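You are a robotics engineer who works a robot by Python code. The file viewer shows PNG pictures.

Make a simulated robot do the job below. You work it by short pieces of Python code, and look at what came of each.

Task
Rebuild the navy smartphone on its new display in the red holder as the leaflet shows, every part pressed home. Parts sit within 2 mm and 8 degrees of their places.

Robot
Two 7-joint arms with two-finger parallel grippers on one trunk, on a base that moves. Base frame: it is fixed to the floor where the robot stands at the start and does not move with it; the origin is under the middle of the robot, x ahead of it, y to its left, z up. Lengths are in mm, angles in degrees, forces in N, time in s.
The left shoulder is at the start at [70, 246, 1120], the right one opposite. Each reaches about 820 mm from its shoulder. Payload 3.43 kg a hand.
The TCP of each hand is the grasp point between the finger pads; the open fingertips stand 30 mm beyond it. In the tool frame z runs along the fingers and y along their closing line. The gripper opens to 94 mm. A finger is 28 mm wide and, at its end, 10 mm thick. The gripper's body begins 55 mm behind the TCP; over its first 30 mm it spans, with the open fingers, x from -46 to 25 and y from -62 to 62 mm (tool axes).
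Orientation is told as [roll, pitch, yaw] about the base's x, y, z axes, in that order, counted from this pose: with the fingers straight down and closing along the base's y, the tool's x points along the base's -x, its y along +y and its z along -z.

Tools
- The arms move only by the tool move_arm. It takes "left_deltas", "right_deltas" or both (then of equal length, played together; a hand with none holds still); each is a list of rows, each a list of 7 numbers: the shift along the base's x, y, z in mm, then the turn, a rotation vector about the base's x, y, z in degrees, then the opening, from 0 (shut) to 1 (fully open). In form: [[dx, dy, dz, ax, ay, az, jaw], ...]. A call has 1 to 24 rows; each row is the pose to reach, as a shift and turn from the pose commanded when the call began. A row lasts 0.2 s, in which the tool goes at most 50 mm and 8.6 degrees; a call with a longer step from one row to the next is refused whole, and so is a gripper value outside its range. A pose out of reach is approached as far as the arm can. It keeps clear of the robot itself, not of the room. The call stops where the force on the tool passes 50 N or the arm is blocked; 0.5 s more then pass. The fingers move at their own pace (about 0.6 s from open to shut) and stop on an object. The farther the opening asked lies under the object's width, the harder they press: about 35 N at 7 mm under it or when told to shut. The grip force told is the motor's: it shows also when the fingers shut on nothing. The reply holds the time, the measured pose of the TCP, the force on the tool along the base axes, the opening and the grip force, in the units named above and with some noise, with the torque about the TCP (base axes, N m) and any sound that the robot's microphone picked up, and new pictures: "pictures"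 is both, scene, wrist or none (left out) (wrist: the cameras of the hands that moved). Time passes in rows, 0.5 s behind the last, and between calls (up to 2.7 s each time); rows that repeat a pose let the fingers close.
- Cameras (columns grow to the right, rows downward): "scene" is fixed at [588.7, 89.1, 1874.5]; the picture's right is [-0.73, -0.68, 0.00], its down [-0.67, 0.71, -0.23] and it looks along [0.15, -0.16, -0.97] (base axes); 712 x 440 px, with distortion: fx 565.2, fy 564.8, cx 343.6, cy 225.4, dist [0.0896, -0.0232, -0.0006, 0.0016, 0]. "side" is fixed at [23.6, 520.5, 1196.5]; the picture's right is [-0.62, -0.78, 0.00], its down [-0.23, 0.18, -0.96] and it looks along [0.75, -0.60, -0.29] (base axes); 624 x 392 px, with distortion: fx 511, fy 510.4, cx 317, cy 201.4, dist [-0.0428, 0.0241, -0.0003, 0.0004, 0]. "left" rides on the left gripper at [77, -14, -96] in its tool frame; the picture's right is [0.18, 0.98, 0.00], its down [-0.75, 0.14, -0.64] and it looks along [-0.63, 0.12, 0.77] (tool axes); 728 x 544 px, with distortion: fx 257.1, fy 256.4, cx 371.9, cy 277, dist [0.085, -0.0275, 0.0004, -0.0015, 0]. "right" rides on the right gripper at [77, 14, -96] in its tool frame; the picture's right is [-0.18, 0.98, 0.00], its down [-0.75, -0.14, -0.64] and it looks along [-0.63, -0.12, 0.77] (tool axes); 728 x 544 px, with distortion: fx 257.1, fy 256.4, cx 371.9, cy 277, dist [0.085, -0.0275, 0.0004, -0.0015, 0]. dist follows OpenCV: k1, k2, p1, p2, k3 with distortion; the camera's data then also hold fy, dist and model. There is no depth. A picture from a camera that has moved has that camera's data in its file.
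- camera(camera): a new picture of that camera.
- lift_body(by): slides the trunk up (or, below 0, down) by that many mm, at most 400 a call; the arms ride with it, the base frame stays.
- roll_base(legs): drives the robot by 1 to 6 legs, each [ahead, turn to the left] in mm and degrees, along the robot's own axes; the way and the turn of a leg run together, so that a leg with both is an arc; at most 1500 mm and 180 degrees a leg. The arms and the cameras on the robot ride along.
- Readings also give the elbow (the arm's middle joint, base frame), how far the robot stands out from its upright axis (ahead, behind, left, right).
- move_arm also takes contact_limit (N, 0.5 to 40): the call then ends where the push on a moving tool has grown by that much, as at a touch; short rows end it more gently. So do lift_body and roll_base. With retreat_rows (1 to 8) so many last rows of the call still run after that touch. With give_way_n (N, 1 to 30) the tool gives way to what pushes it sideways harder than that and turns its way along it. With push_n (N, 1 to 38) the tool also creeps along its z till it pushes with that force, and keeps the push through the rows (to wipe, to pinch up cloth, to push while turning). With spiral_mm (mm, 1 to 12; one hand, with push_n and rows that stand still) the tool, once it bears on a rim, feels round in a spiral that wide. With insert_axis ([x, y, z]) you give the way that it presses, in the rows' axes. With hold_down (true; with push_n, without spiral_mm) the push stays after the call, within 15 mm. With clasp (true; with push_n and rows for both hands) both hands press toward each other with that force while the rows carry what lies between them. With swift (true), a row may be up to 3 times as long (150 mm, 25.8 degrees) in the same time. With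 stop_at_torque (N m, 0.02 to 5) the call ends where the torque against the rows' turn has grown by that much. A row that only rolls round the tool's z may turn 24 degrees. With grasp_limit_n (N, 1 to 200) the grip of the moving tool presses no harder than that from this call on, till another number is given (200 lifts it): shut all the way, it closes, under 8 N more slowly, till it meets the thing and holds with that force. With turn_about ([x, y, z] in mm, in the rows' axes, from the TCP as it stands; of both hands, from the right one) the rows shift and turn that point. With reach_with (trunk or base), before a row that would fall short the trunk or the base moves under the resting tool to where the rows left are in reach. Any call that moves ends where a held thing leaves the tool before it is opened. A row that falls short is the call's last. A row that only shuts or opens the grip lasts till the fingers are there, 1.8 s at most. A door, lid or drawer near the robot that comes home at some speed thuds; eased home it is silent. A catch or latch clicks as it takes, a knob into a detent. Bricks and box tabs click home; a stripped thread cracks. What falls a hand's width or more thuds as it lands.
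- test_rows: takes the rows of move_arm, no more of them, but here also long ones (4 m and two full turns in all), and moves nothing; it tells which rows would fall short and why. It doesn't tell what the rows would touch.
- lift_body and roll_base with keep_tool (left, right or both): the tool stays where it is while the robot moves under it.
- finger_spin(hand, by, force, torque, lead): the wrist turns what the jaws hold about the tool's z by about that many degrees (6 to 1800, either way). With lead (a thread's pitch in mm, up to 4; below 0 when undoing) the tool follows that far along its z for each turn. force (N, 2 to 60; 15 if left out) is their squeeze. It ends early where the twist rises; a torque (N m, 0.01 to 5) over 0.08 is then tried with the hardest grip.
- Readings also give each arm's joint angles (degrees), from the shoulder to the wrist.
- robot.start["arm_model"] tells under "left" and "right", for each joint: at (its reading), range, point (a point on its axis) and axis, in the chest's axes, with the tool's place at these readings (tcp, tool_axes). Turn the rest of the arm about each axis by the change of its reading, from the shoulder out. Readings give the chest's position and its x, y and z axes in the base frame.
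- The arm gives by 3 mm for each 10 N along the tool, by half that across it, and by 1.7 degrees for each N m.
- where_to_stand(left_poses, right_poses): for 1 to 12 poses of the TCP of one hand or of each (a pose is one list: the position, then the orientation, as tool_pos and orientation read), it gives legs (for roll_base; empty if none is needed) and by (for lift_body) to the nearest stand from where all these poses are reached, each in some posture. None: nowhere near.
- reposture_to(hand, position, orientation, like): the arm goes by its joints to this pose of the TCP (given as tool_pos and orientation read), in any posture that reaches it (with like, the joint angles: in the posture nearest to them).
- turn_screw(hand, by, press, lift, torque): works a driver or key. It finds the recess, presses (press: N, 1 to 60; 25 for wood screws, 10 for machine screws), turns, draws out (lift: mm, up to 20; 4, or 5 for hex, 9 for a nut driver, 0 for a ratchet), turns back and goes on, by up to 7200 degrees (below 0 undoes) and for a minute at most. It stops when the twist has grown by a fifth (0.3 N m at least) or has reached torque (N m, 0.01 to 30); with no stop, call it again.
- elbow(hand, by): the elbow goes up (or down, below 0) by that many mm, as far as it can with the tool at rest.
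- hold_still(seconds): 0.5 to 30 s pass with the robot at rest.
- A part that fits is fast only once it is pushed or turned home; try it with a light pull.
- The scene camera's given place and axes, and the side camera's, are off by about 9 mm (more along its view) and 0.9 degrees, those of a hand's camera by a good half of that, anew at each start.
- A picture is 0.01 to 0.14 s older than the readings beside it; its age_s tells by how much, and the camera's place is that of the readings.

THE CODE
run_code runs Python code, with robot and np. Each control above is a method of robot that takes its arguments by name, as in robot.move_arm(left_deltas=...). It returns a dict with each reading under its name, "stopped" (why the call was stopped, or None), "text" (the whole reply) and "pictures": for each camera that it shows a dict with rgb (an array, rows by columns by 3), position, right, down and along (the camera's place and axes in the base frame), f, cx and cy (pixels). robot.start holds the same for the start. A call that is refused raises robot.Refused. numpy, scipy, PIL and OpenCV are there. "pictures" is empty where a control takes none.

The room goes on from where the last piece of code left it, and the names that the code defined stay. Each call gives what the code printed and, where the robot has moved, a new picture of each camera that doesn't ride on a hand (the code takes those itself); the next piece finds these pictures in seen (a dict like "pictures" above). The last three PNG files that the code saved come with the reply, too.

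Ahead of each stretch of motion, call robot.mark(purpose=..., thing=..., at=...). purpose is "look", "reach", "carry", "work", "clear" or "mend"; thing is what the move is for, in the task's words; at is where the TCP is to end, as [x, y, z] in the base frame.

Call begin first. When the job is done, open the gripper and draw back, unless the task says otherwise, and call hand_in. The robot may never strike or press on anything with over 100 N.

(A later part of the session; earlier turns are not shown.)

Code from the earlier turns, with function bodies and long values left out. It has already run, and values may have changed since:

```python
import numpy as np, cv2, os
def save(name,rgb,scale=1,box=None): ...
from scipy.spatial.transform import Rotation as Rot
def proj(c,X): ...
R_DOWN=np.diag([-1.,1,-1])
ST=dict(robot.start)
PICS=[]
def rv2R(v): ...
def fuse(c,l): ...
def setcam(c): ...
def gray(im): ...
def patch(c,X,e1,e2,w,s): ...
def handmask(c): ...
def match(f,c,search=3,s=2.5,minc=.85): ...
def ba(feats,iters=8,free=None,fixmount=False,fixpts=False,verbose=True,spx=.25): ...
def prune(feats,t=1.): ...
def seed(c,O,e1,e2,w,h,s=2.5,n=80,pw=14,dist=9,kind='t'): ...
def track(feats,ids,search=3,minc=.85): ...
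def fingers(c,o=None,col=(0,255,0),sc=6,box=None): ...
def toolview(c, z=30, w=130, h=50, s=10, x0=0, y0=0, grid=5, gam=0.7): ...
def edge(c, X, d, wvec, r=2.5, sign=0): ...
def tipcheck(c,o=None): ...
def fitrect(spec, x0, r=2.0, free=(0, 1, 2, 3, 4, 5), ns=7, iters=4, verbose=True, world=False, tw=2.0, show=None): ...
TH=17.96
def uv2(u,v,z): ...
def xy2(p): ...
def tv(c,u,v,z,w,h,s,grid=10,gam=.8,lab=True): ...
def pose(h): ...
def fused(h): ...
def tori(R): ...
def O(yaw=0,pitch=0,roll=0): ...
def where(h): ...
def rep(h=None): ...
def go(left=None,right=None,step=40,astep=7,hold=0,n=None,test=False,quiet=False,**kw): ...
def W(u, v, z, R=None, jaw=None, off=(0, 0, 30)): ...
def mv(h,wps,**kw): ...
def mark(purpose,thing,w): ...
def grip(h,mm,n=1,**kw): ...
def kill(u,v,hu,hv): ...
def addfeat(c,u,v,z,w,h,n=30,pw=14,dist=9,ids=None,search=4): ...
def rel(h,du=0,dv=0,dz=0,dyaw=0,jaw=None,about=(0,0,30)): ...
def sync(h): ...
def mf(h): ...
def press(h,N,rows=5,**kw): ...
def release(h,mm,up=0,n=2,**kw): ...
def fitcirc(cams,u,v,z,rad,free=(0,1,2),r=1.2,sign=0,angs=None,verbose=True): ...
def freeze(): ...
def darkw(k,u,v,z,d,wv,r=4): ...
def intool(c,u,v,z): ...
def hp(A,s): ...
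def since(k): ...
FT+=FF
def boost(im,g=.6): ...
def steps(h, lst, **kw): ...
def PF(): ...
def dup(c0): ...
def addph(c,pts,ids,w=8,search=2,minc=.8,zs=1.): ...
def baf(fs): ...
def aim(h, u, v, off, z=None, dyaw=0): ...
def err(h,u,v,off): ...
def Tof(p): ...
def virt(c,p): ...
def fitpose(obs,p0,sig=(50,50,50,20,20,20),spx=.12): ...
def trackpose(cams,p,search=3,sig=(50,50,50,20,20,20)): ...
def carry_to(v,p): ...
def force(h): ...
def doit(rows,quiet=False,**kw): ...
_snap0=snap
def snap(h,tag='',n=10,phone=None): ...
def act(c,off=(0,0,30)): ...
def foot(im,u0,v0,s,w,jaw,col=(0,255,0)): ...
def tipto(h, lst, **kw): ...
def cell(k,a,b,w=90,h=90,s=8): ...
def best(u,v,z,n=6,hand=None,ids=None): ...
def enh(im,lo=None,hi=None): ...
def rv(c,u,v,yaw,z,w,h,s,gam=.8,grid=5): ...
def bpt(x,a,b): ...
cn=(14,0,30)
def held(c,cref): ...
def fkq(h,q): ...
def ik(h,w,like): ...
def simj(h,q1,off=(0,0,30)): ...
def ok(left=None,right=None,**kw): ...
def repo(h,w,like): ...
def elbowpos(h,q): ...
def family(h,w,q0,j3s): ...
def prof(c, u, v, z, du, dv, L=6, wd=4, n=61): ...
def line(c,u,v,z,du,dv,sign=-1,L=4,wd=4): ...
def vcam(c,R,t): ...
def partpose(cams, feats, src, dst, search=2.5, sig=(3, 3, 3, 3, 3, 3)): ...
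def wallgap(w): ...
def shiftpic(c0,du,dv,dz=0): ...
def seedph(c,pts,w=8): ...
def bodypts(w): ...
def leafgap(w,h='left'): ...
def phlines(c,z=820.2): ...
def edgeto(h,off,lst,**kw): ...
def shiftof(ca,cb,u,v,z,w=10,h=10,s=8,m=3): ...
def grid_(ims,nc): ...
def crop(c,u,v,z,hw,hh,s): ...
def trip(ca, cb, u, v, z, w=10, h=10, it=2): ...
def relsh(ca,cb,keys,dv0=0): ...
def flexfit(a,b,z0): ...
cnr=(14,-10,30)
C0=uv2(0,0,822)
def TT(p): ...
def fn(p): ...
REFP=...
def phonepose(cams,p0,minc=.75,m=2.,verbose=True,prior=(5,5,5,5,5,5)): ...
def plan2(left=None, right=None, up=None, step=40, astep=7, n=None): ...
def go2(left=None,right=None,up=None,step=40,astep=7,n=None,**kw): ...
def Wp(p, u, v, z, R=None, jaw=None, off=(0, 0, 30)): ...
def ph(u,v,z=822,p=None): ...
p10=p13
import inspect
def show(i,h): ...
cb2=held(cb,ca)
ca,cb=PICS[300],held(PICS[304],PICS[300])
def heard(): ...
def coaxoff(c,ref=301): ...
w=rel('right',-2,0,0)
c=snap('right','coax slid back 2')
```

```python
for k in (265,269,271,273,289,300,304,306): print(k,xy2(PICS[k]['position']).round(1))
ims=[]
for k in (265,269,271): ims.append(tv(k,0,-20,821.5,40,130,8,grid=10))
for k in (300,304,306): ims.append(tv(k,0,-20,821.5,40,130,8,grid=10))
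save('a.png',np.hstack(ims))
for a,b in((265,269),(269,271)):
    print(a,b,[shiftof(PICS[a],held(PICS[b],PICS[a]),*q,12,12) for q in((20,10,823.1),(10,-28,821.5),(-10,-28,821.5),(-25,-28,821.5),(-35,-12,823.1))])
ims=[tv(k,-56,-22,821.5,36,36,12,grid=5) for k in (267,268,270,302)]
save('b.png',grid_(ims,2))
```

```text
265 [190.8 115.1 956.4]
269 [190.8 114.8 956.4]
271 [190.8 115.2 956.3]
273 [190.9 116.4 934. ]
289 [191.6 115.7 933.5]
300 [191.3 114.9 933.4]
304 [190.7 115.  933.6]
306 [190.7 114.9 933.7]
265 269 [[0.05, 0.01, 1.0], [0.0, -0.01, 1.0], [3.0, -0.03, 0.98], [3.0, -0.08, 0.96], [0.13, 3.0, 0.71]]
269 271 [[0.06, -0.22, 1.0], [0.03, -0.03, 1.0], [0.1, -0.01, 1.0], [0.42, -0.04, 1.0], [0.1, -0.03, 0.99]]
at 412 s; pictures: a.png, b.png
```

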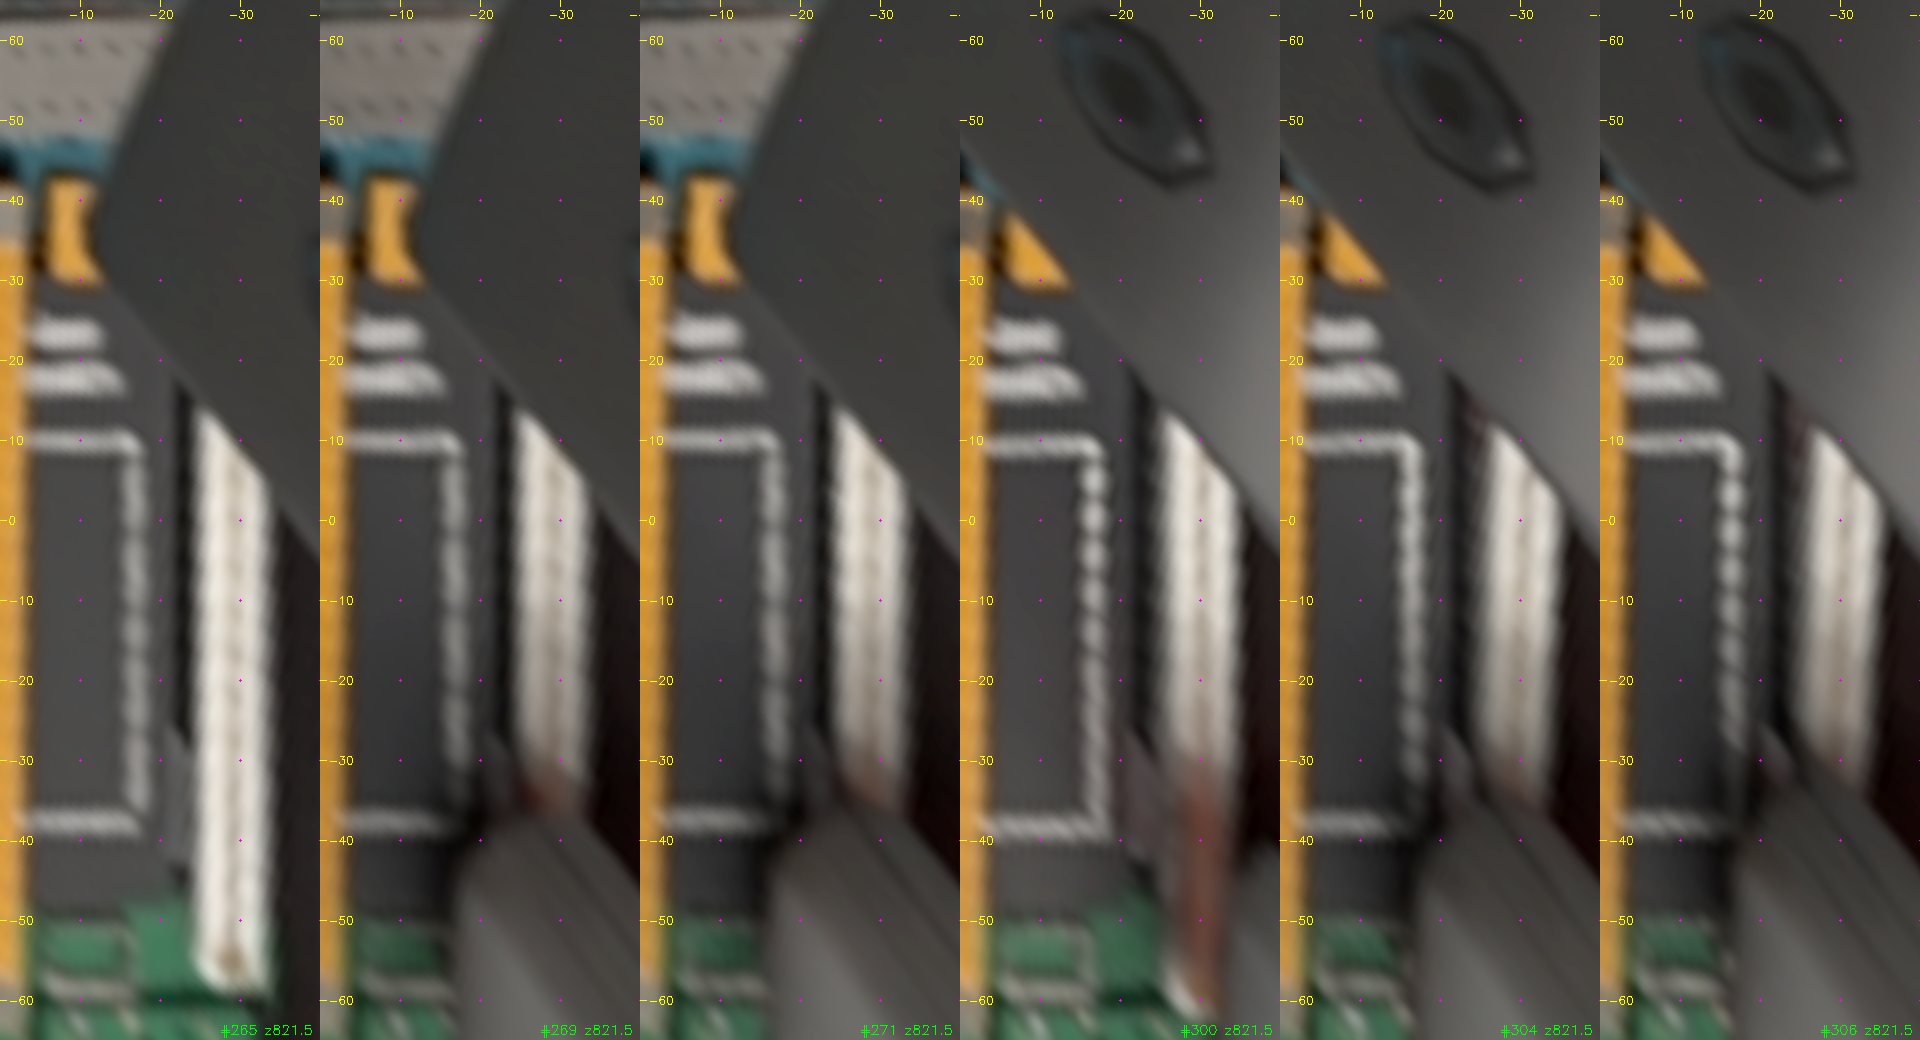

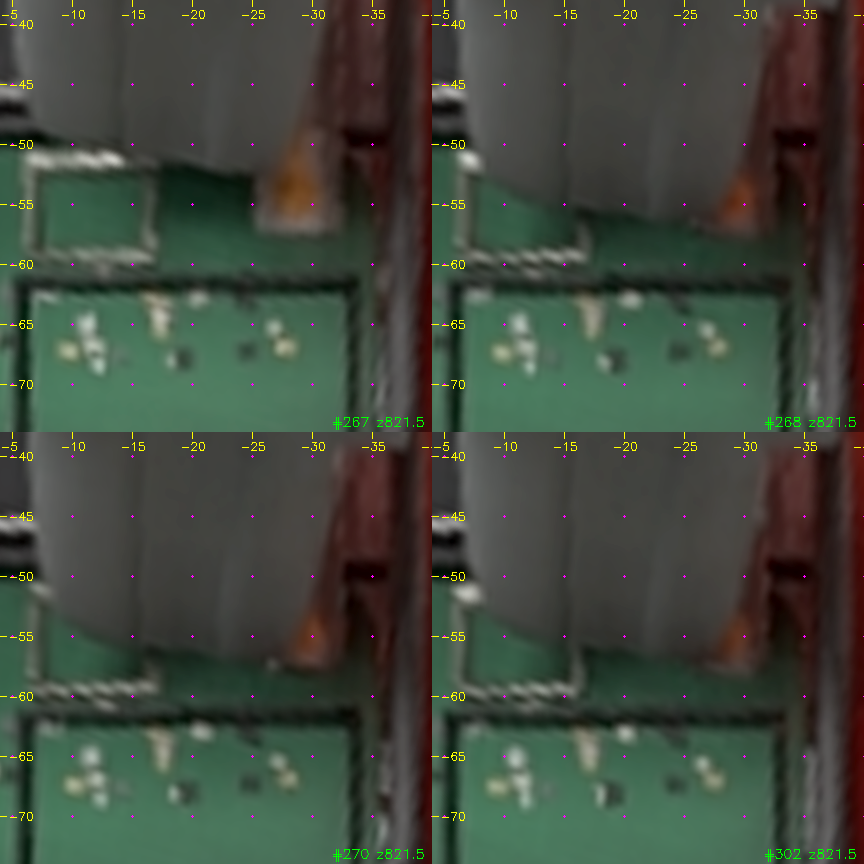

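```python
R=pose('right')[1]
w=W(-9,-29.0,819.1,R,0,cnr); mark('mend','coax cable',w)
steps('right',[(.7,0,0,0),(1.3,0,0,0),(1.3,0,.3,0),(1.3,0,2,0),(1.3,0,5,0),(4,0,6.5,0),(16,0,6.5,0),(34,0,6.5,0),(46,0,6.5,0),(48.3,-.6,6.2,0)])
c=snap('right','over coax middle'); cl=snap('left','watch coax 4')
print(act(c,cnr),coaxoff(c))
save('a.png',np.hstack([tv(k,0,-20,821.5,40,130,8,grid=10) for k in (265,300,cl['id'])]+[tv(c,0,-20,821.5,40,130,8,grid=10)]))
```

```text
right tip [  5.04 -19.17 828.69] ori [15.11 -3.97 -0.  ] | read tip [  5.26 -18.6  828.75] F [-0.6  0.2 -1.3] T [-0.    0.02  0.01] open 0.0 grip 27.3 q [111, 24, 34, 110, -59, -31, 41] elb [-180, -217, 1296]
  t 414.4 stopped: None chest z 1218.5 ["right joints allow a turn about the tool's z of: [230.0, -230.0]"]
pic 309 right over coax middle PHONE feat 4 med 0.21 d [-0.53  0.17 -0.29] [-0.   -0.02  0.18] vs est [-0.15  0.52 -0.38]
   tip [  4.84 -18.59 828.32] ori [15.22 -3.92  0.18]
   cmd tip [  4.91 -18.75 828.4 ] ori [15.14 -3.96  0.05] g 0.77
pic 310 left watch coax 4 table feat 11 med 0.25 d [-0.63 -0.06 -0.35] [0.02 0.01 0.  ] vs est [ 0.05 -0.55 -0.11]
   tip [172.53  32.51 802.08] ori [   0.12    0.09 -114.55]
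   cmd tip [172.49  33.04 802.19] ori [   0.12    0.11 -114.54] g 0.05
[ -8.92 -28.28 824.74] ('board', [0.02, -0.33, 0.94], 'coax', [-0.32, -0.62, 0.95], 'rel', array([-0.34, -0.29]))
at 414 s; pictures: scene, side, a.png
```

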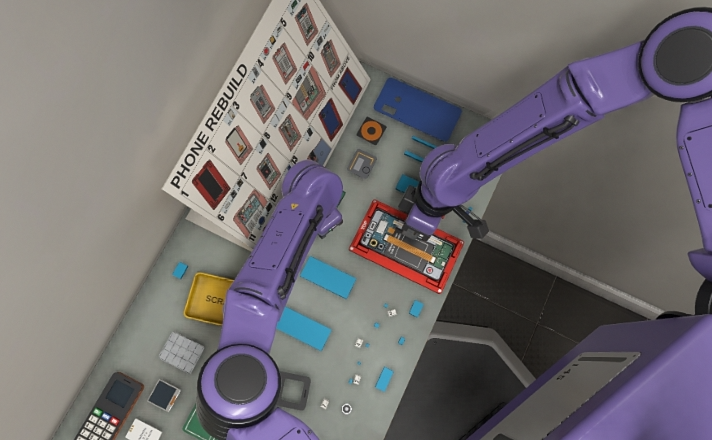

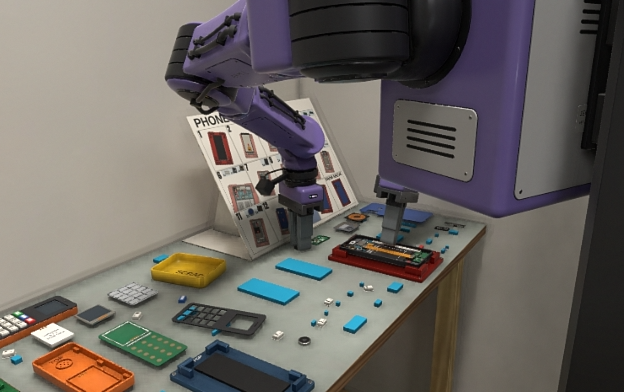

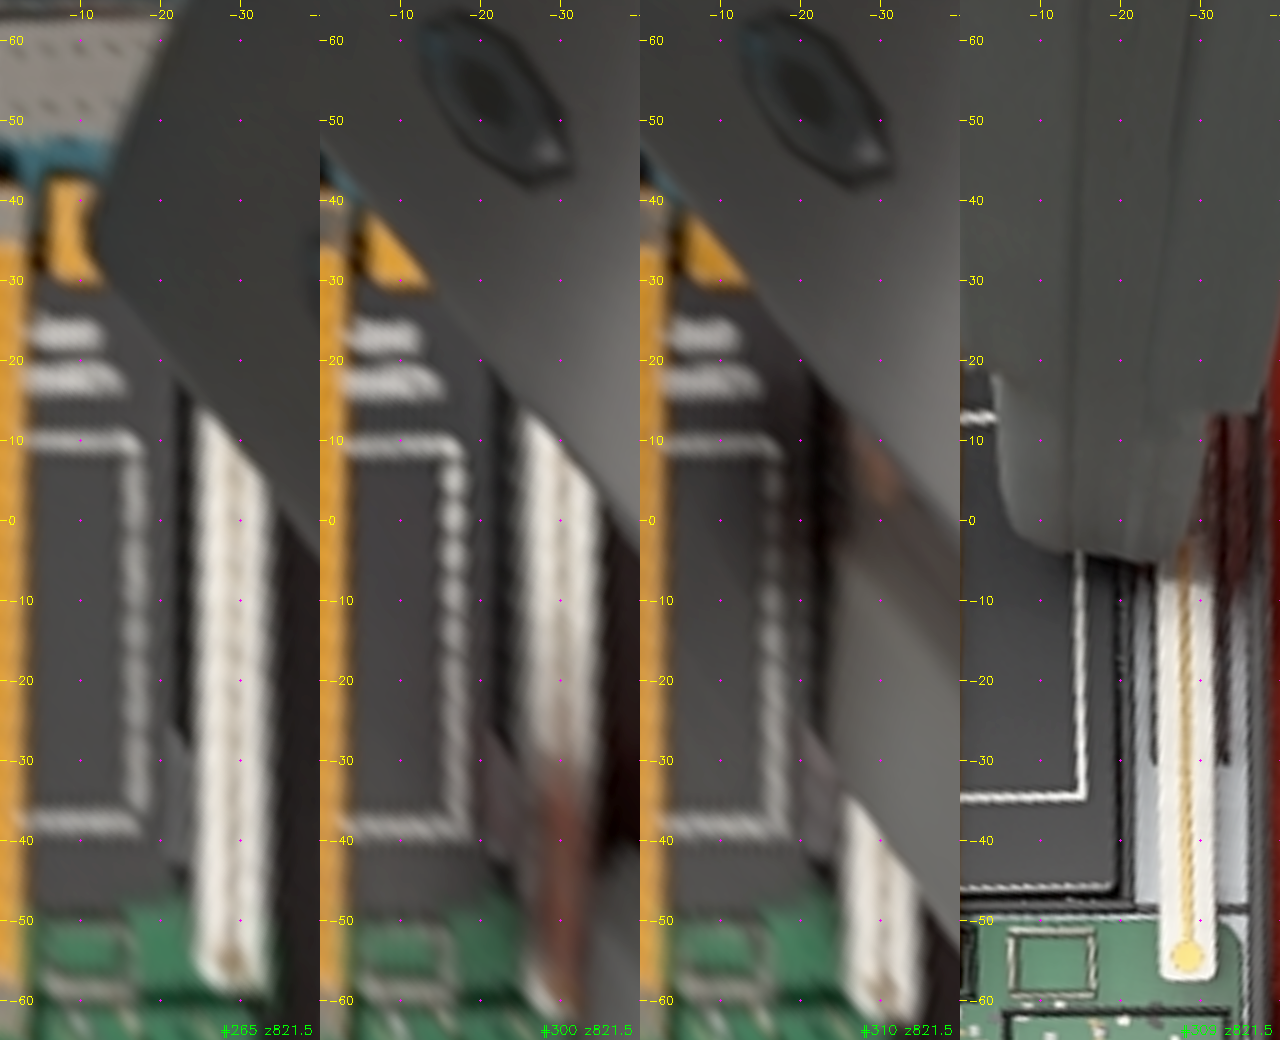

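```python
w=W(-9,-29.0,819.1,pose('right')[1],0,cnr); mark('mend','coax cable',w)
tipto('right',[(4.9,-19.3,826,0),(4.9,-19.4,824.3,0),(4.9,-19.4,823.4,0),(4.9,-19.4,822.9,0),(4.9,-19.4,822.9,0),(4.9,-19.4,822.9,0)]); print(mf('right'),heard())
for k in range(3):
    if heard() or mf('right')[2]>4.5: break
    steps('right',[(0,0,-.4,0)]*3,quiet=True); print(where('right'),mf('right'),heard())
c=snap('right','coax pressed 4'); cl=snap('left','watch coax 5')
print(act(c,cnr),coaxoff(c))
save('a.png',np.hstack([tv(k,0,-20,821.5,40,130,8,grid=10) for k in (265,310,cl['id'])]+[tv(c,0,-20,821.5,40,130,8,grid=10)]))
```

```text
right tip [  4.85 -19.39 822.99] ori [15.15 -3.95  0.05] | read tip [  4.32 -19.26 824.02] F [0.3 0.4 1.9] T [ 0.01  0.03 -0.03] open 0.0 grip 27.2 q [111, 23, 33, 110, -59, -31, 41] elb [-177, -220, 1292]
  t 415.7 stopped: None chest z 1218.5 ["right joints allow a turn about the tool's z of: [230.0, -220.0]", 'heard: snap']
[ 0.51 -0.11  2.59] ['heard: snap']
pic 311 right coax pressed 4 PHONE feat 4 med 0.19 d [ 0.24 -0.02 -0.27] [-0.   -0.02  0.11] vs est [-0.41 -0.11  0.77]
   tip [  4.42 -19.48 823.77] ori [15.17 -3.95  0.13]
   cmd tip [  4.67 -19.43 823.33] ori [15.15 -3.95  0.07] g 0.44
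pic 312 left watch coax 5 table feat 11 med 0.28 d [-0.32 -0.56  0.37] [-0.01 -0.01  0.02] vs est [-0.05 -0.34 -0.16]
   tip [172.43  32.7  802.03] ori [   0.1     0.1  -114.54]
   cmd tip [172.49  33.03 802.18] ori [   0.12    0.11 -114.54] g 0.05
[ -9.34 -29.16 820.19] ('board', [-0.02, -0.32, 0.94], 'coax', [-0.48, -0.73, 0.96], 'rel', array([-0.46, -0.41]))
at 416 s; pictures: scene, side, a.png
```

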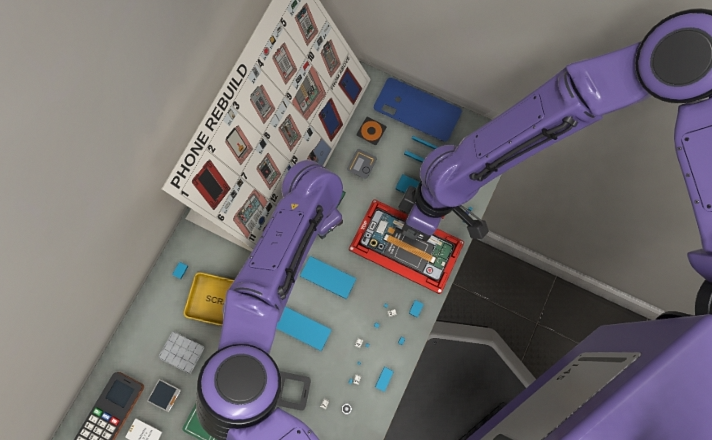

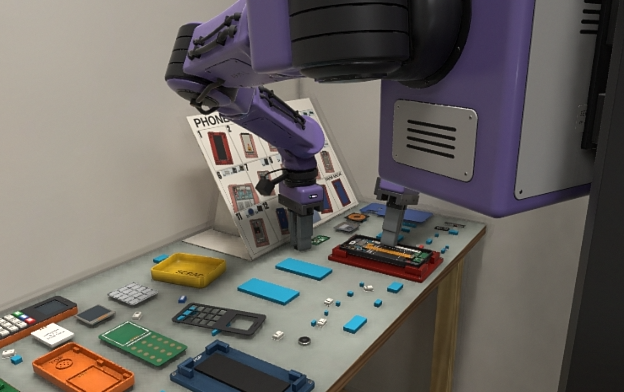

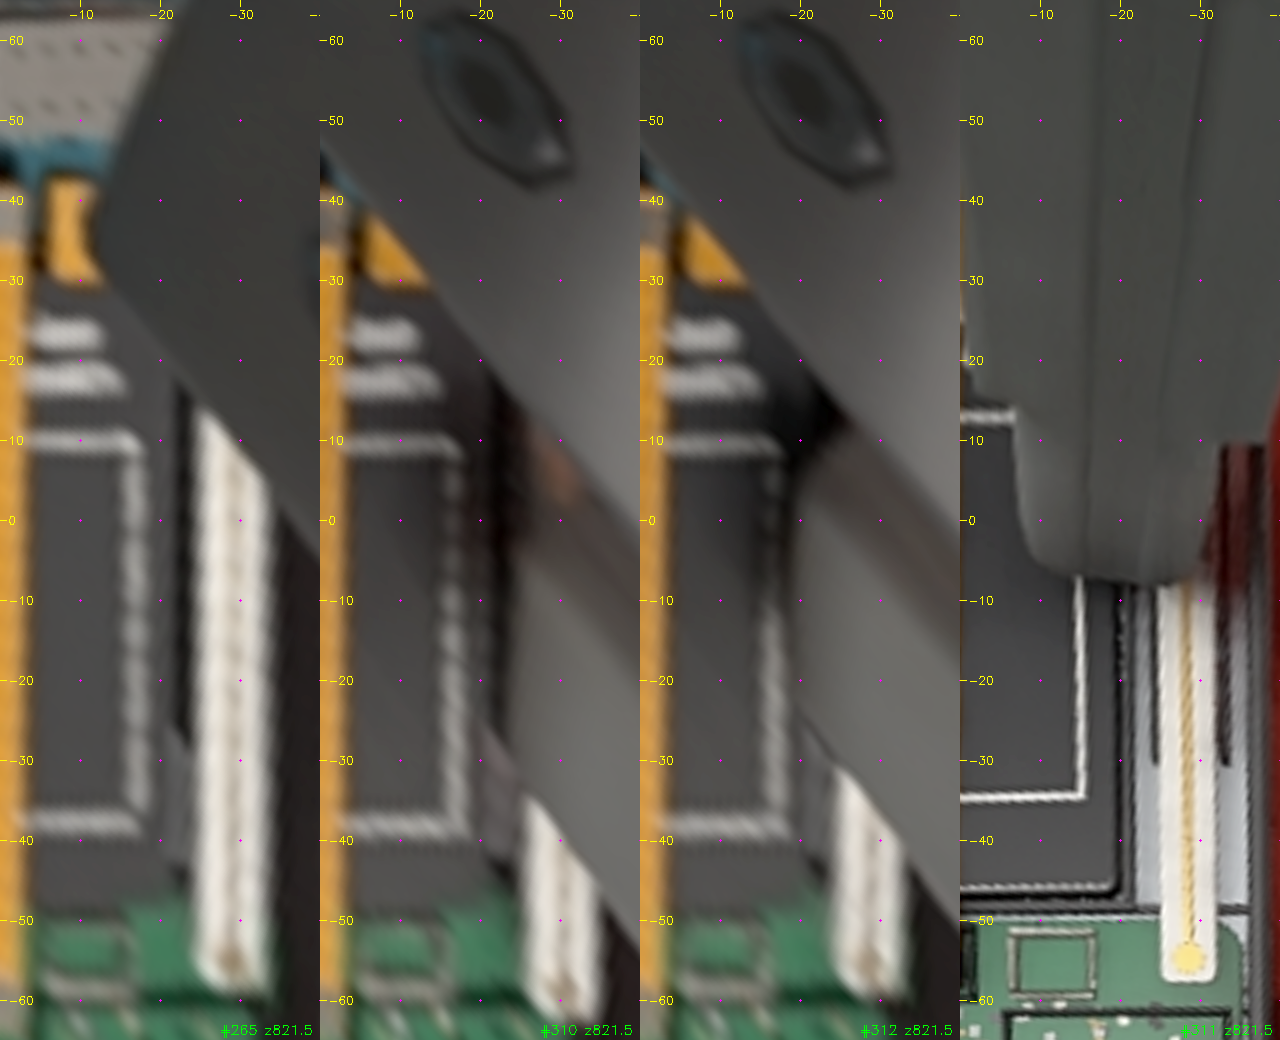

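```python
def camat(h,w):
    c=[p for p in PICS if p['hand']==h][-1]; v=dict(c); Rr=w[1]@c['R'].T
    v['position']=w[0]+Rr@(c['position']-c['P'])
    for k in('right','down','along'): v[k]=Rr@c[k]
    v['P']=w[0]; v['R']=w[1]; return v
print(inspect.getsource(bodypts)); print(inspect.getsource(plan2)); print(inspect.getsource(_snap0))
for w in (W(62,20,850,O(0,-15,5)),W(70,20,845,O(0,-20,5)),W(75,27,826,O(0,-45,14),None,cn)):
    v=camat('right',w); print(xy2(v['position']).round(0),proj(v,uv2(75,27,826))[0].round(0),proj(v,uv2(72,16,820))[0].round(0))
    go(right=w,test=True)
save('a.png',PICS[311]['rgb'],1.5)
save('b.png',np.hstack([tv(k,66,18,822,44,40,14,grid=5) for k in (312,288,282)]))
```

```text
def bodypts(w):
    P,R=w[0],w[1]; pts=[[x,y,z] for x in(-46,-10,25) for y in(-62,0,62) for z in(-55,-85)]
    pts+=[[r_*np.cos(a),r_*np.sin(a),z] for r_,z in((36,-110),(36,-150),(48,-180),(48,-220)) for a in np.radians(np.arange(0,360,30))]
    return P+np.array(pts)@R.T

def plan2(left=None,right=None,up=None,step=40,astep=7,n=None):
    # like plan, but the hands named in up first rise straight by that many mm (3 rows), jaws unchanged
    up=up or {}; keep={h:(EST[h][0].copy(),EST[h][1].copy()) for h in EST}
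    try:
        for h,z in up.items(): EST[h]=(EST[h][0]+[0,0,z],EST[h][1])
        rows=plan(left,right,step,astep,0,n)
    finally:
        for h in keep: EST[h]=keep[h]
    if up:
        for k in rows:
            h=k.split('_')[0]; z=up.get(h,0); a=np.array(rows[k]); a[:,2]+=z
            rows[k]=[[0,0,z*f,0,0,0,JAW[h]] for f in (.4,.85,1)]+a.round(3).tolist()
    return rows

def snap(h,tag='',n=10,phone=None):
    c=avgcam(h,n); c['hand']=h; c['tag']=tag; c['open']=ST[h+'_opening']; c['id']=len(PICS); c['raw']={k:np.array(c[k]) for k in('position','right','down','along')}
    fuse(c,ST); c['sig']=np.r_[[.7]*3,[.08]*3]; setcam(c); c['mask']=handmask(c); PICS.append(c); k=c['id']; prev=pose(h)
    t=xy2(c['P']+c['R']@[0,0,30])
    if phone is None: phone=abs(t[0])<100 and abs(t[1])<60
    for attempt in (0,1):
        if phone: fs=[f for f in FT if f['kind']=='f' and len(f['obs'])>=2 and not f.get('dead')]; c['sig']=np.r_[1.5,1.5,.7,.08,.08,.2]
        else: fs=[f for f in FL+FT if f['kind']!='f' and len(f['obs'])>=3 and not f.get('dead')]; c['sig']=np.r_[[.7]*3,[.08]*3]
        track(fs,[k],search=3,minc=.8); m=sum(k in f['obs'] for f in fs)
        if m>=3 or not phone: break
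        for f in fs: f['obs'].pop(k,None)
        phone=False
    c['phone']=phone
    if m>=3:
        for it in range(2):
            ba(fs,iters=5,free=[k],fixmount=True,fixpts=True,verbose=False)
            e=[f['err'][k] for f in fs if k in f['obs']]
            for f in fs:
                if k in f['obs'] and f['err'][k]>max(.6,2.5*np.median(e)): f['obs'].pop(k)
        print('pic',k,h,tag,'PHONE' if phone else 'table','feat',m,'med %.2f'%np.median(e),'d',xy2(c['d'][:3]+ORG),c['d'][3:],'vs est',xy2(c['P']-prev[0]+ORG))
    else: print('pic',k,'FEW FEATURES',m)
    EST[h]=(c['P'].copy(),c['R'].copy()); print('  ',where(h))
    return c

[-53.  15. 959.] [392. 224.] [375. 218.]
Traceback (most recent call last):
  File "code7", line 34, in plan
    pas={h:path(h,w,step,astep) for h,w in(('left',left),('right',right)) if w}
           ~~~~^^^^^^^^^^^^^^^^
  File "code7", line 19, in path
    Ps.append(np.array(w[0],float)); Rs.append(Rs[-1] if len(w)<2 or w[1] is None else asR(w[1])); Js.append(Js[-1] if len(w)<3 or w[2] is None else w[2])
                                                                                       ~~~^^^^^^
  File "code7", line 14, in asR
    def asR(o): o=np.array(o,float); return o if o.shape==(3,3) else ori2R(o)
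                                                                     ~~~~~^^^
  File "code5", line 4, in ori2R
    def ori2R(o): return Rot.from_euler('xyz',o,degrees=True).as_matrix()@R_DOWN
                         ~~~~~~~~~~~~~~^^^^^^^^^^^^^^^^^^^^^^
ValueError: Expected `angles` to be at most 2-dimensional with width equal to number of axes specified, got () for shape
at 416 s; pictures: none, as the robot has not moved
```

```python
for w in (W(62,20,850,O(0,-15,5)),W(70,20,845,O(0,-20,5)),W(75,27,826,O(0,-45,14),None,cn)):
    v=camat('right',w); print(xy2(v['position']).round(0),proj(v,uv2(75,27,826))[0].round(0),proj(v,uv2(72,16,820))[0].round(0))
    go(right=[w],test=True)
save('a.png',PICS[311]['rgb'],1.5)
save('b.png',np.hstack([tv(k,66,18,822,44,40,14,grid=5) for k in (312,276,283)]))
print([(np.round(xy2(f['X']),0).tolist()) for f in FT if f['kind']=='f' and len(f['obs'])>=2 and not f.get('dead')] if 'X' in FT[0] else FT[0].keys())
```

```text
[-53.  15. 959.] [392. 224.] [375. 218.]
{'right_deltas': 4} every row is in reach
[-54.  15. 944.] [392. 218.] [373. 212.]
{'right_deltas': 5} every row is in reach
[-67.   1. 871.] [382. 217.] [360. 210.]
{'right_deltas': 8} every row is in reach
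[[-39.0, 30.0, 819.0], [-39.0, 13.0, 819.0], [-39.0, 3.0, 819.0], [-39.0, -15.0, 819.0], [23.0, 30.0, 819.0], [23.0, 13.0, 819.0], [23.0, 3.0, 819.0], [23.0, -15.0, 819.0], [-5.0, -3.0, 819.0], [-5.0, -10.0, 819.0], [8.0, -11.0, 819.0], [-21.0, -11.0, 819.0], [-5.0, 25.0, 819.0], [-5.0, 18.0, 819.0], [8.0, 17.0, 819.0], [-21.0, 17.0, 819.0], [-33.0, -3.0, 819.0], [45.0, 0.0, 819.0], [58.0, 0.0, 819.0], [58.0, -20.0, 819.0], [73.0, 15.0, 819.0], [73.0, -8.0, 819.0], [73.0, -0.0, 819.0], [67.0, 22.0, 820.0], [67.0, -13.0, 819.0], [33.0, -21.0, 820.0], [-48.0, -21.0, 820.0], [58.0, 0.0, 819.0], [45.0, -0.0, 819.0], [58.0, -20.0, 819.0], [46.0, -20.0, 819.0], [-29.0, -28.0, 820.0], [57.0, -10.0, 821.0], [52.0, -4.0, 821.0], [52.0, -14.0, 821.0], [40.0, 29.0, 821.0], [37.0, 17.0, 821.0], [44.0, 17.0, 821.0], [63.0, 12.0, 821.0], [60.0, 28.0, 820.0], [51.0, 25.0, 820.0], [54.0, 9.0, 821.0], [50.0, 7.0, 821.0], [-48.0, -21.0, 820.0], [-48.0, -35.0, 821.0], [-78.0, -34.0, 823.0], [-50.0, 15.0, 820.0], [-50.0, -21.0, 820.0], [-49.0, -35.0, 821.0], [-49.0, 35.0, 821.0], [-30.0, -25.0, 821.0], [-29.0, -33.0, 821.0], [-78.0, 35.0, 825.0], [-78.0, -34.0, 825.0], [-79.0, 15.0, 823.0], [-62.0, 26.0, 821.0], [-58.0, 31.0, 821.0], [-58.0, 21.0, 821.0], [57.0, 26.0, 826.0], [73.0, -4.0, 822.0], [73.0, 16.0, 823.0], [57.0, -28.0, 822.0], [78.0, -33.0, 823.0], [-35.0, 31.0, 823.0], [-35.0, -16.0, 823.0], [-46.0, -19.0, 823.0]]
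at 416 s; pictures: scene, side, a.png, b.png
```

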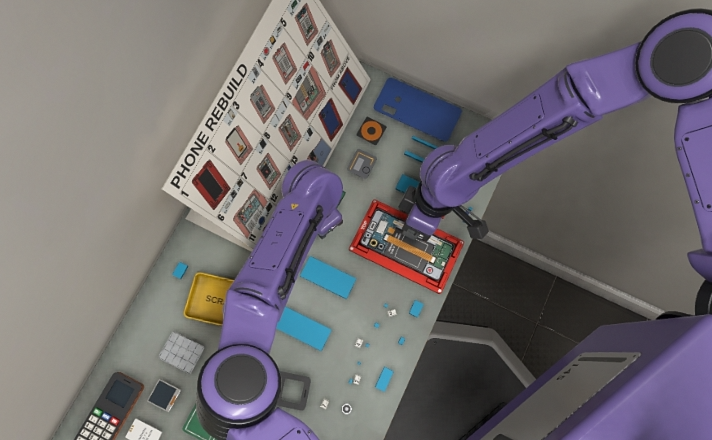

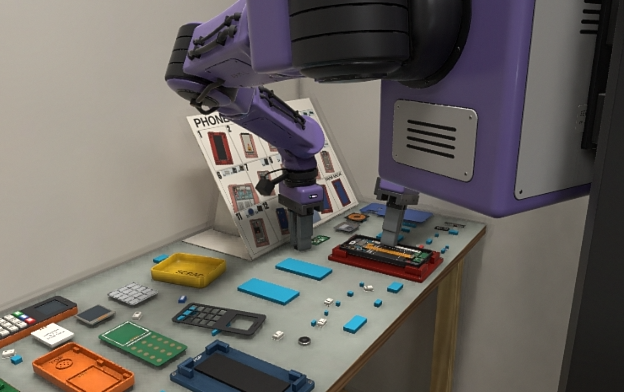

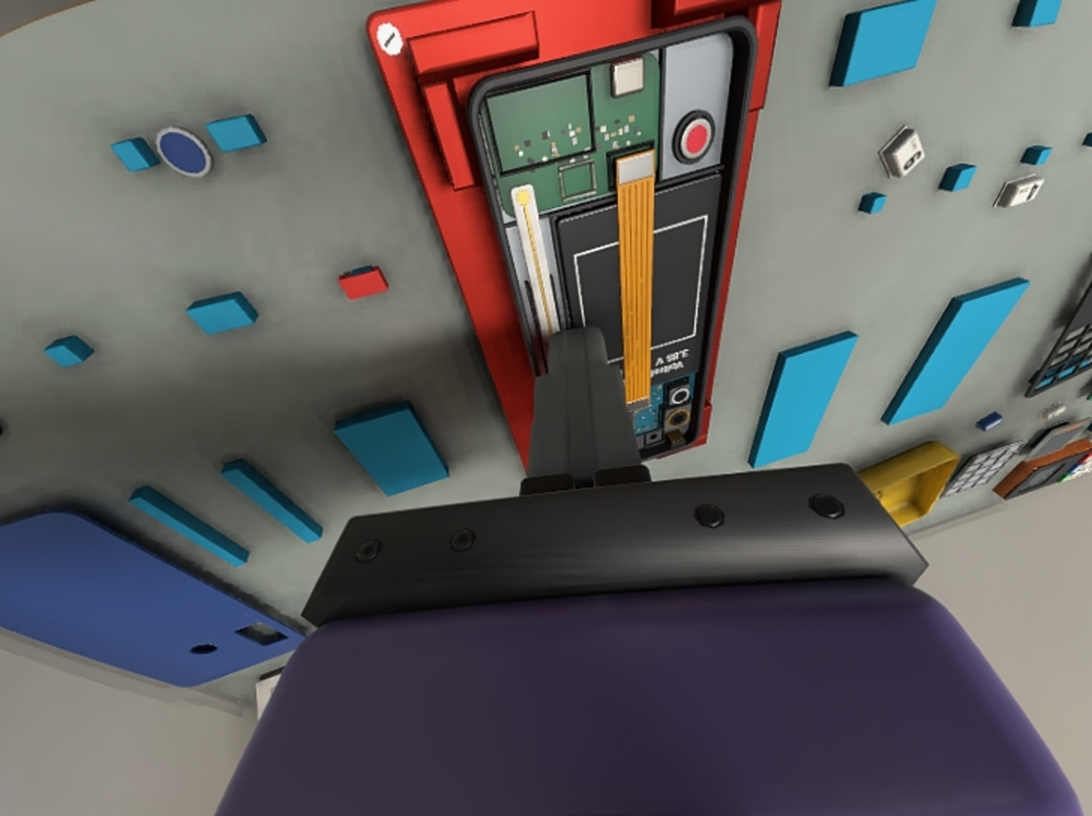

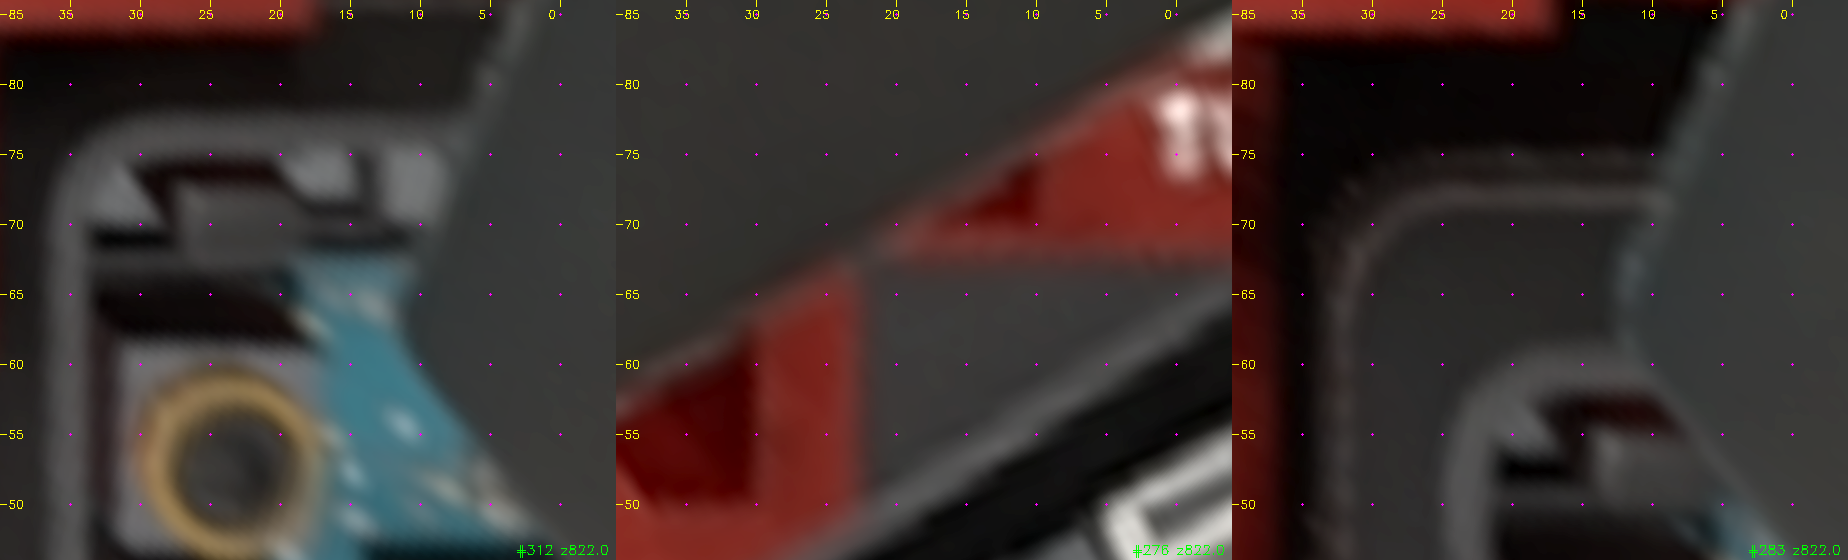

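```python
def pcam(c,p0=None,verbose=True,prior=(5,5,1,.1,.1,1)):
    c=PICS[c] if isinstance(c,(int,np.integer)) else c
    p=phonepose([c],p0 if p0 is not None else ([0,0,821.9,0,0,0] if c.get('phone') else p10),verbose=verbose,prior=prior); return vcam(c,*TT(p)),p
def boxpts(u0,u1,v0,v1,z0,z1): return np.array([[u,v,z] for u in(u0,u1) for v in(v0,v1) for z in(z0,z1)])
BE=[(0,1),(2,3),(4,5),(6,7),(0,2),(1,3),(4,6),(5,7),(0,4),(1,5),(2,6),(3,7)]
def over(c,ctr,hw,hh,s,boxes=(),cols=((0,255,0),(255,0,255),(0,255,255),(255,255,0)),gam=.65):
    x,y=proj(c,uv2(*ctr))[0]; M=np.array([[s,0,-s*(x-hw)],[0,s,-s*(y-hh)]],float)
    im=cv2.warpAffine(c['rgb'],M,(int(2*hw*s),int(2*hh*s)),flags=cv2.INTER_CUBIC); im=(255*(im/255.)**gam).astype(np.uint8); raw=im.copy()
    for B,col in zip(boxes,list(cols)*3):
        q=np.array([proj(c,uv2(*p))[0] for p in B]); q=(q@M[:,:2].T+M[:,2])
        for a,b in BE: cv2.line(im,tuple(np.round(q[a]*16).astype(int)),tuple(np.round(q[b]*16).astype(int)),col,1,cv2.LINE_AA,4)
    cv2.putText(im,'#%d'%c['id'],(4,14),0,.5,(0,255,0),1); return np.hstack([raw,im])
print(C0,xy2(C0),REFP)
va,pa=pcam(311); vb,pb=pcam(312)
B=boxpts(72.6,76.9,23.2,31.2,818.8,826.8); Pk=boxpts(67.55,76.85,11.55,20.85,818.8,820.5)
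save('a.png',np.vstack([over(v,(74,24,823),25,18,14,[B,Pk]) for v in(va,vb)]))
```

```text
[ 644.11 -146.95  822.  ] [  0.   0. 822.] [(249, (-35.7, 31.9, 823.1), 7, 7), (249, (-35.7, -15.1, 823.1), 7, 7), (258, (11.6, 32, 823.1), 7, 7), (258, (11.6, -15, 823.1), 7, 7), (258, (22, 22, 823.1), 12, 11), (258, (22, -7, 823.1), 10, 11), (258, (37.4, -10.5, 823), 13, 8), (258, (41, 5.5, 823.6), 15, 6), (249, (-56, 6.3, 823.6), 14, 9), (249, (-46, 6.3, 823.3), 16, 8), (249, (-58.4, 26.2, 822), 7, 7), (258, (41.6, 26.2, 825.6), 8, 8), (249, (-49.5, 15.5, 820.8), 7, 7), (258, (61, 13, 820.6), 8, 5)]
phone [  0.66  -0.26 821.88   0.05   0.01   0.01] n 9 rms px 0.27 [((-49.5, 15.5), np.float64(0.8))]
phone [  0.7   -0.06 821.87  -0.02  -0.13  -0.19] n 7 rms px 0.20 []
at 416 s; pictures: a.png
```

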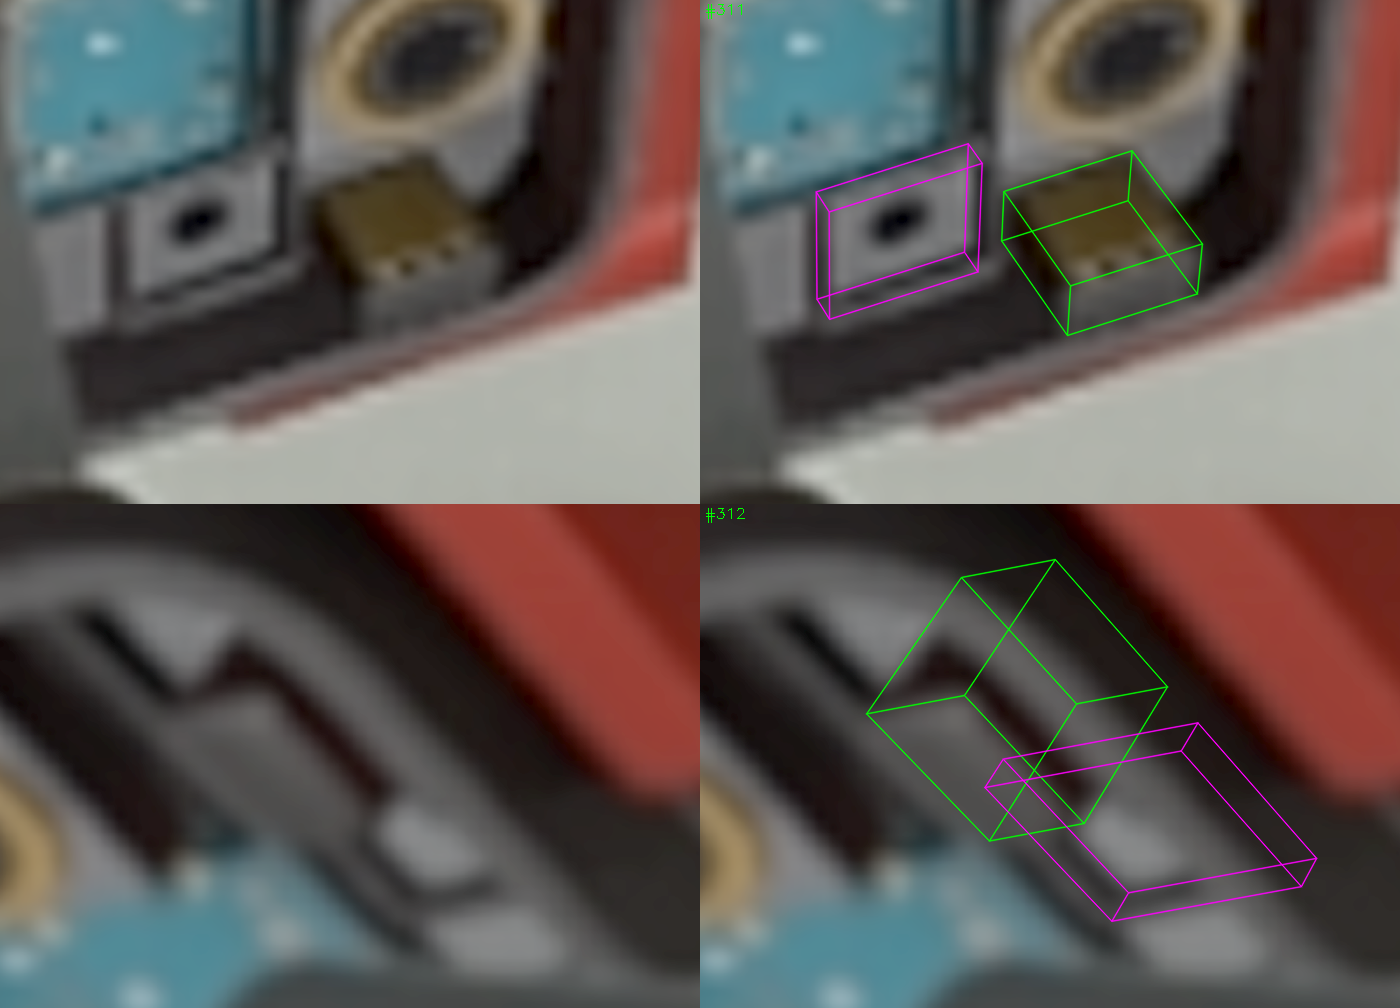

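```python
def O2(yaw=0,pitch=0,roll=0): return Rot.from_euler('z',TH+yaw,degrees=True).as_matrix()@Rot.from_euler('x',roll,degrees=True).as_matrix()@Rot.from_euler('y',pitch,degrees=True).as_matrix()@R_DOWN
def hmap(u,v):
    # heights (vision z) in the current table frame
    z=np.full(u.shape,818.8); vv=v-.1
    def rr(a,b,r): return np.hypot(np.maximum(abs(u)-(a-r),0),np.maximum(abs(vv)-(b-r),0))<=r
    inn=rr(80,36.9,6.5); out=rr(81.5,38.65,8)
    def bx(u0,u1,v0,v1,h): m=(u>=u0)&(u<=u1)&(v>=v0)&(v<=v1); z[m]=np.maximum(z[m],h)
    bx(67.4,78.3,10.3,21.3,820.5); z[(u>68.2)&(u<77.5)&(v>11.1)&(v<20.5)]=818.8
    bx(33,66,-36,36,820.5); bx(50,65.5,18,34,824); bx(51,65,19,33,825.8); bx(67,79,-13,4,822)
    z[~inn]=826.6; z[~out]=823
    return z
def fpts(g,st=.5):
    xs=np.arange(-14,14.01,st); ys=np.arange(0,10.01,st); zs=np.arange(10,30.01,st); P=[]
    for s in(-1,1):
        P+=[np.stack(np.meshgrid(xs,s*(g/2+ys),[30]),-1).reshape(-1,3),np.stack(np.meshgrid([-14,14],s*(g/2+ys),zs),-1).reshape(-1,3),np.stack(np.meshgrid(xs,[s*g/2,s*(g/2+10)],zs),-1).reshape(-1,3)]
    return np.vstack(P)
def clear(w,g):
    q=xy2(w[0]+fpts(g)@w[1].T); d=q[:,2]-hmap(q[:,0],q[:,1]); i=d.argmin(); return d[i],q[i].round(1)
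res=[]
for yaw in(0,-5,-10):
  for pitch in(-45,-48):
    for roll in(10,12,13,14,15,16,18):
      for ua in(74.3,75):
        R=O2(yaw,pitch,roll); w=W(ua,26.8,825,R,None,cn); d,q=clear(w,11); z=825-d
        li=xy2(W(ua,26.8,z,R,None,cn)[0]+R@[14,4,30]); res.append((round(826.8-li[2],2),yaw,pitch,roll,ua,round(z,2),li[:2].round(1).tolist(),q.tolist()))
res.sort(reverse=True)
for r in res[:25]: print(r)
```

```text
(np.float64(1.99), -5, -48, 16, 74.3, np.float64(823.71), [74.6, 30.6], [75.2, 36.9, 827.9])
(np.float64(1.99), -10, -45, 16, 74.3, np.float64(823.71), [75.0, 30.6], [76.1, 36.7, 827.9])
(np.float64(1.99), -10, -48, 16, 74.3, np.float64(823.71), [75.0, 30.6], [76.1, 36.7, 827.9])
(np.float64(1.97), -5, -48, 16, 75, np.float64(823.73), [75.3, 30.6], [80.2, 9.3, 827.9])
(np.float64(1.97), -10, -45, 18, 74.3, np.float64(823.59), [75.0, 30.5], [71.7, 12.3, 820.2])
(np.float64(1.97), -10, -48, 18, 75, np.float64(823.59), [75.7, 30.5], [72.4, 12.3, 820.2])
(np.float64(1.97), -10, -48, 18, 74.3, np.float64(823.59), [75.0, 30.5], [71.7, 12.3, 820.2])
(np.float64(1.96), -5, -45, 16, 74.3, np.float64(823.74), [74.6, 30.6], [80.2, 9.3, 827.9])
(np.float64(1.95), -5, -48, 18, 74.3, np.float64(823.62), [74.6, 30.6], [80.1, 9.0, 828.0])
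(np.float64(1.91), -10, -45, 18, 75, np.float64(823.66), [75.7, 30.5], [80.0, 8.4, 827.9])
(np.float64(1.88), -5, -45, 15, 74.3, np.float64(823.88), [74.6, 30.6], [75.2, 36.9, 827.7])
(np.float64(1.88), -5, -48, 15, 75, np.float64(823.88), [75.3, 30.6], [75.9, 36.9, 827.7])
(np.float64(1.88), -5, -48, 15, 74.3, np.float64(823.88), [74.6, 30.6], [75.2, 36.9, 827.7])
(np.float64(1.88), -10, -45, 15, 74.3, np.float64(823.88), [75.0, 30.6], [76.1, 36.8, 827.7])
(np.float64(1.88), -10, -48, 15, 74.3, np.float64(823.88), [75.0, 30.6], [76.1, 36.8, 827.7])
(np.float64(1.85), -10, -45, 16, 75, np.float64(823.84), [75.7, 30.6], [76.7, 36.3, 827.8])
(np.float64(1.85), -10, -48, 16, 75, np.float64(823.84), [75.7, 30.6], [76.7, 36.3, 827.8])
(np.float64(1.77), 0, -48, 14, 74.3, np.float64(824.06), [74.3, 30.7], [74.3, 37.0, 827.5])
(np.float64(1.77), -5, -45, 14, 75, np.float64(824.06), [75.3, 30.7], [75.9, 36.9, 827.5])
(np.float64(1.77), -5, -45, 14, 74.3, np.float64(824.06), [74.6, 30.7], [75.2, 36.9, 827.5])
(np.float64(1.77), -5, -48, 14, 75, np.float64(824.06), [75.3, 30.7], [75.9, 36.9, 827.5])
(np.float64(1.77), -5, -48, 14, 74.3, np.float64(824.06), [74.6, 30.7], [75.2, 36.9, 827.5])
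(np.float64(1.77), -10, -45, 14, 74.3, np.float64(824.06), [75.0, 30.6], [76.1, 36.8, 827.5])
(np.float64(1.77), -10, -48, 14, 74.3, np.float64(824.06), [75.0, 30.6], [76.1, 36.8, 827.5])
(np.float64(1.75), -10, -45, 15, 75, np.float64(824.01), [75.7, 30.6], [76.7, 36.3, 827.6])
at 416 s; pictures: none, as the robot has not moved
```

```python
Rf1=O2(-5,-45,15)
w=W(74.4,26.8,833,Rf1,11,cn); mark('mend','front camera',w)
w0=W(60,20,842,O2(-4,-36,15),11,cn)
go2(right=[w0,w],up={'right':15},grasp_limit_n=5)
c=snap('right','over standing front camera'); cl=snap('left','watch front camera')
va,pa=pcam(c); vb,pb=pcam(cl)
def fbox(c,g,s): return np.array([xy2(c['P']+c['R']@[x,s*(g/2+y),z]) for x in(-14,14) for y in(0,10) for z in(18,30)])
print(act(c,cn),xy2(va['P']+va['R']@cn))
save('a.png',np.vstack([over(va,(74,24,826),30,20,12,[B,Pk,fbox(va,11,1),fbox(va,11,-1)]),over(vb,(74,24,826),30,20,12,[B,Pk,fbox(va,11,1),fbox(va,11,-1)])]))
save('b.png',c['rgb'],1.5)
```

```text
right tip [ 83.96  23.3  842.7 ] ori [ 20.79 -43.06 -19.52] | read tip [ 83.72  23.15 843.07] F [-0.6 -0.  -0.1] T [-0.03 -0.    0.  ] open 10.6 grip 0.1 q [83, 36, 55, 118, -159, -54, 128] elb [-214, -251, 1175]
  t 419.1 stopped: None chest z 1218.0 ["right joints allow a turn about the tool's z of: [130.0, -320.0]", 'heard: pop']
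pic 313 right over standing front camera PHONE feat 3 med 0.40 d [ 0.37 -1.01  0.16] [-0.   -0.    0.15] vs est [ 0.28 -1.08  0.39]
   tip [ 84.19  22.39 843.07] ori [ 21.01 -42.9  -19.42]
   cmd tip [ 84.16  22.52 842.99] ori [ 20.86 -43.01 -19.49] g 0.77
pic 314 left watch front camera table feat 11 med 0.26 d [-0.63 -0.15 -0.12] [0.01 0.01 0.01] vs est [ 0.02 -0.54 -0.23]
   tip [172.5   32.49 801.95] ori [   0.12    0.12 -114.53]
   cmd tip [172.49  33.   802.17] ori [   0.12    0.11 -114.54] g 0.05
phone [  0.38  -0.75 822.27   0.01  -0.06   0.1 ] n 9 rms px 0.40 [((37.4, -10.5), np.float64(1.0)), ((41, 5.5), np.float64(1.3))]
phone [  0.61  -0.13 821.81  -0.03  -0.03  -0.11] n 5 rms px 0.43 [((-56, 6.3), np.float64(1.2))]
[ 74.52  25.8  833.54] [ 74.19  26.44 833.22]
at 419 s; pictures: scene, side, a.png, b.png
```

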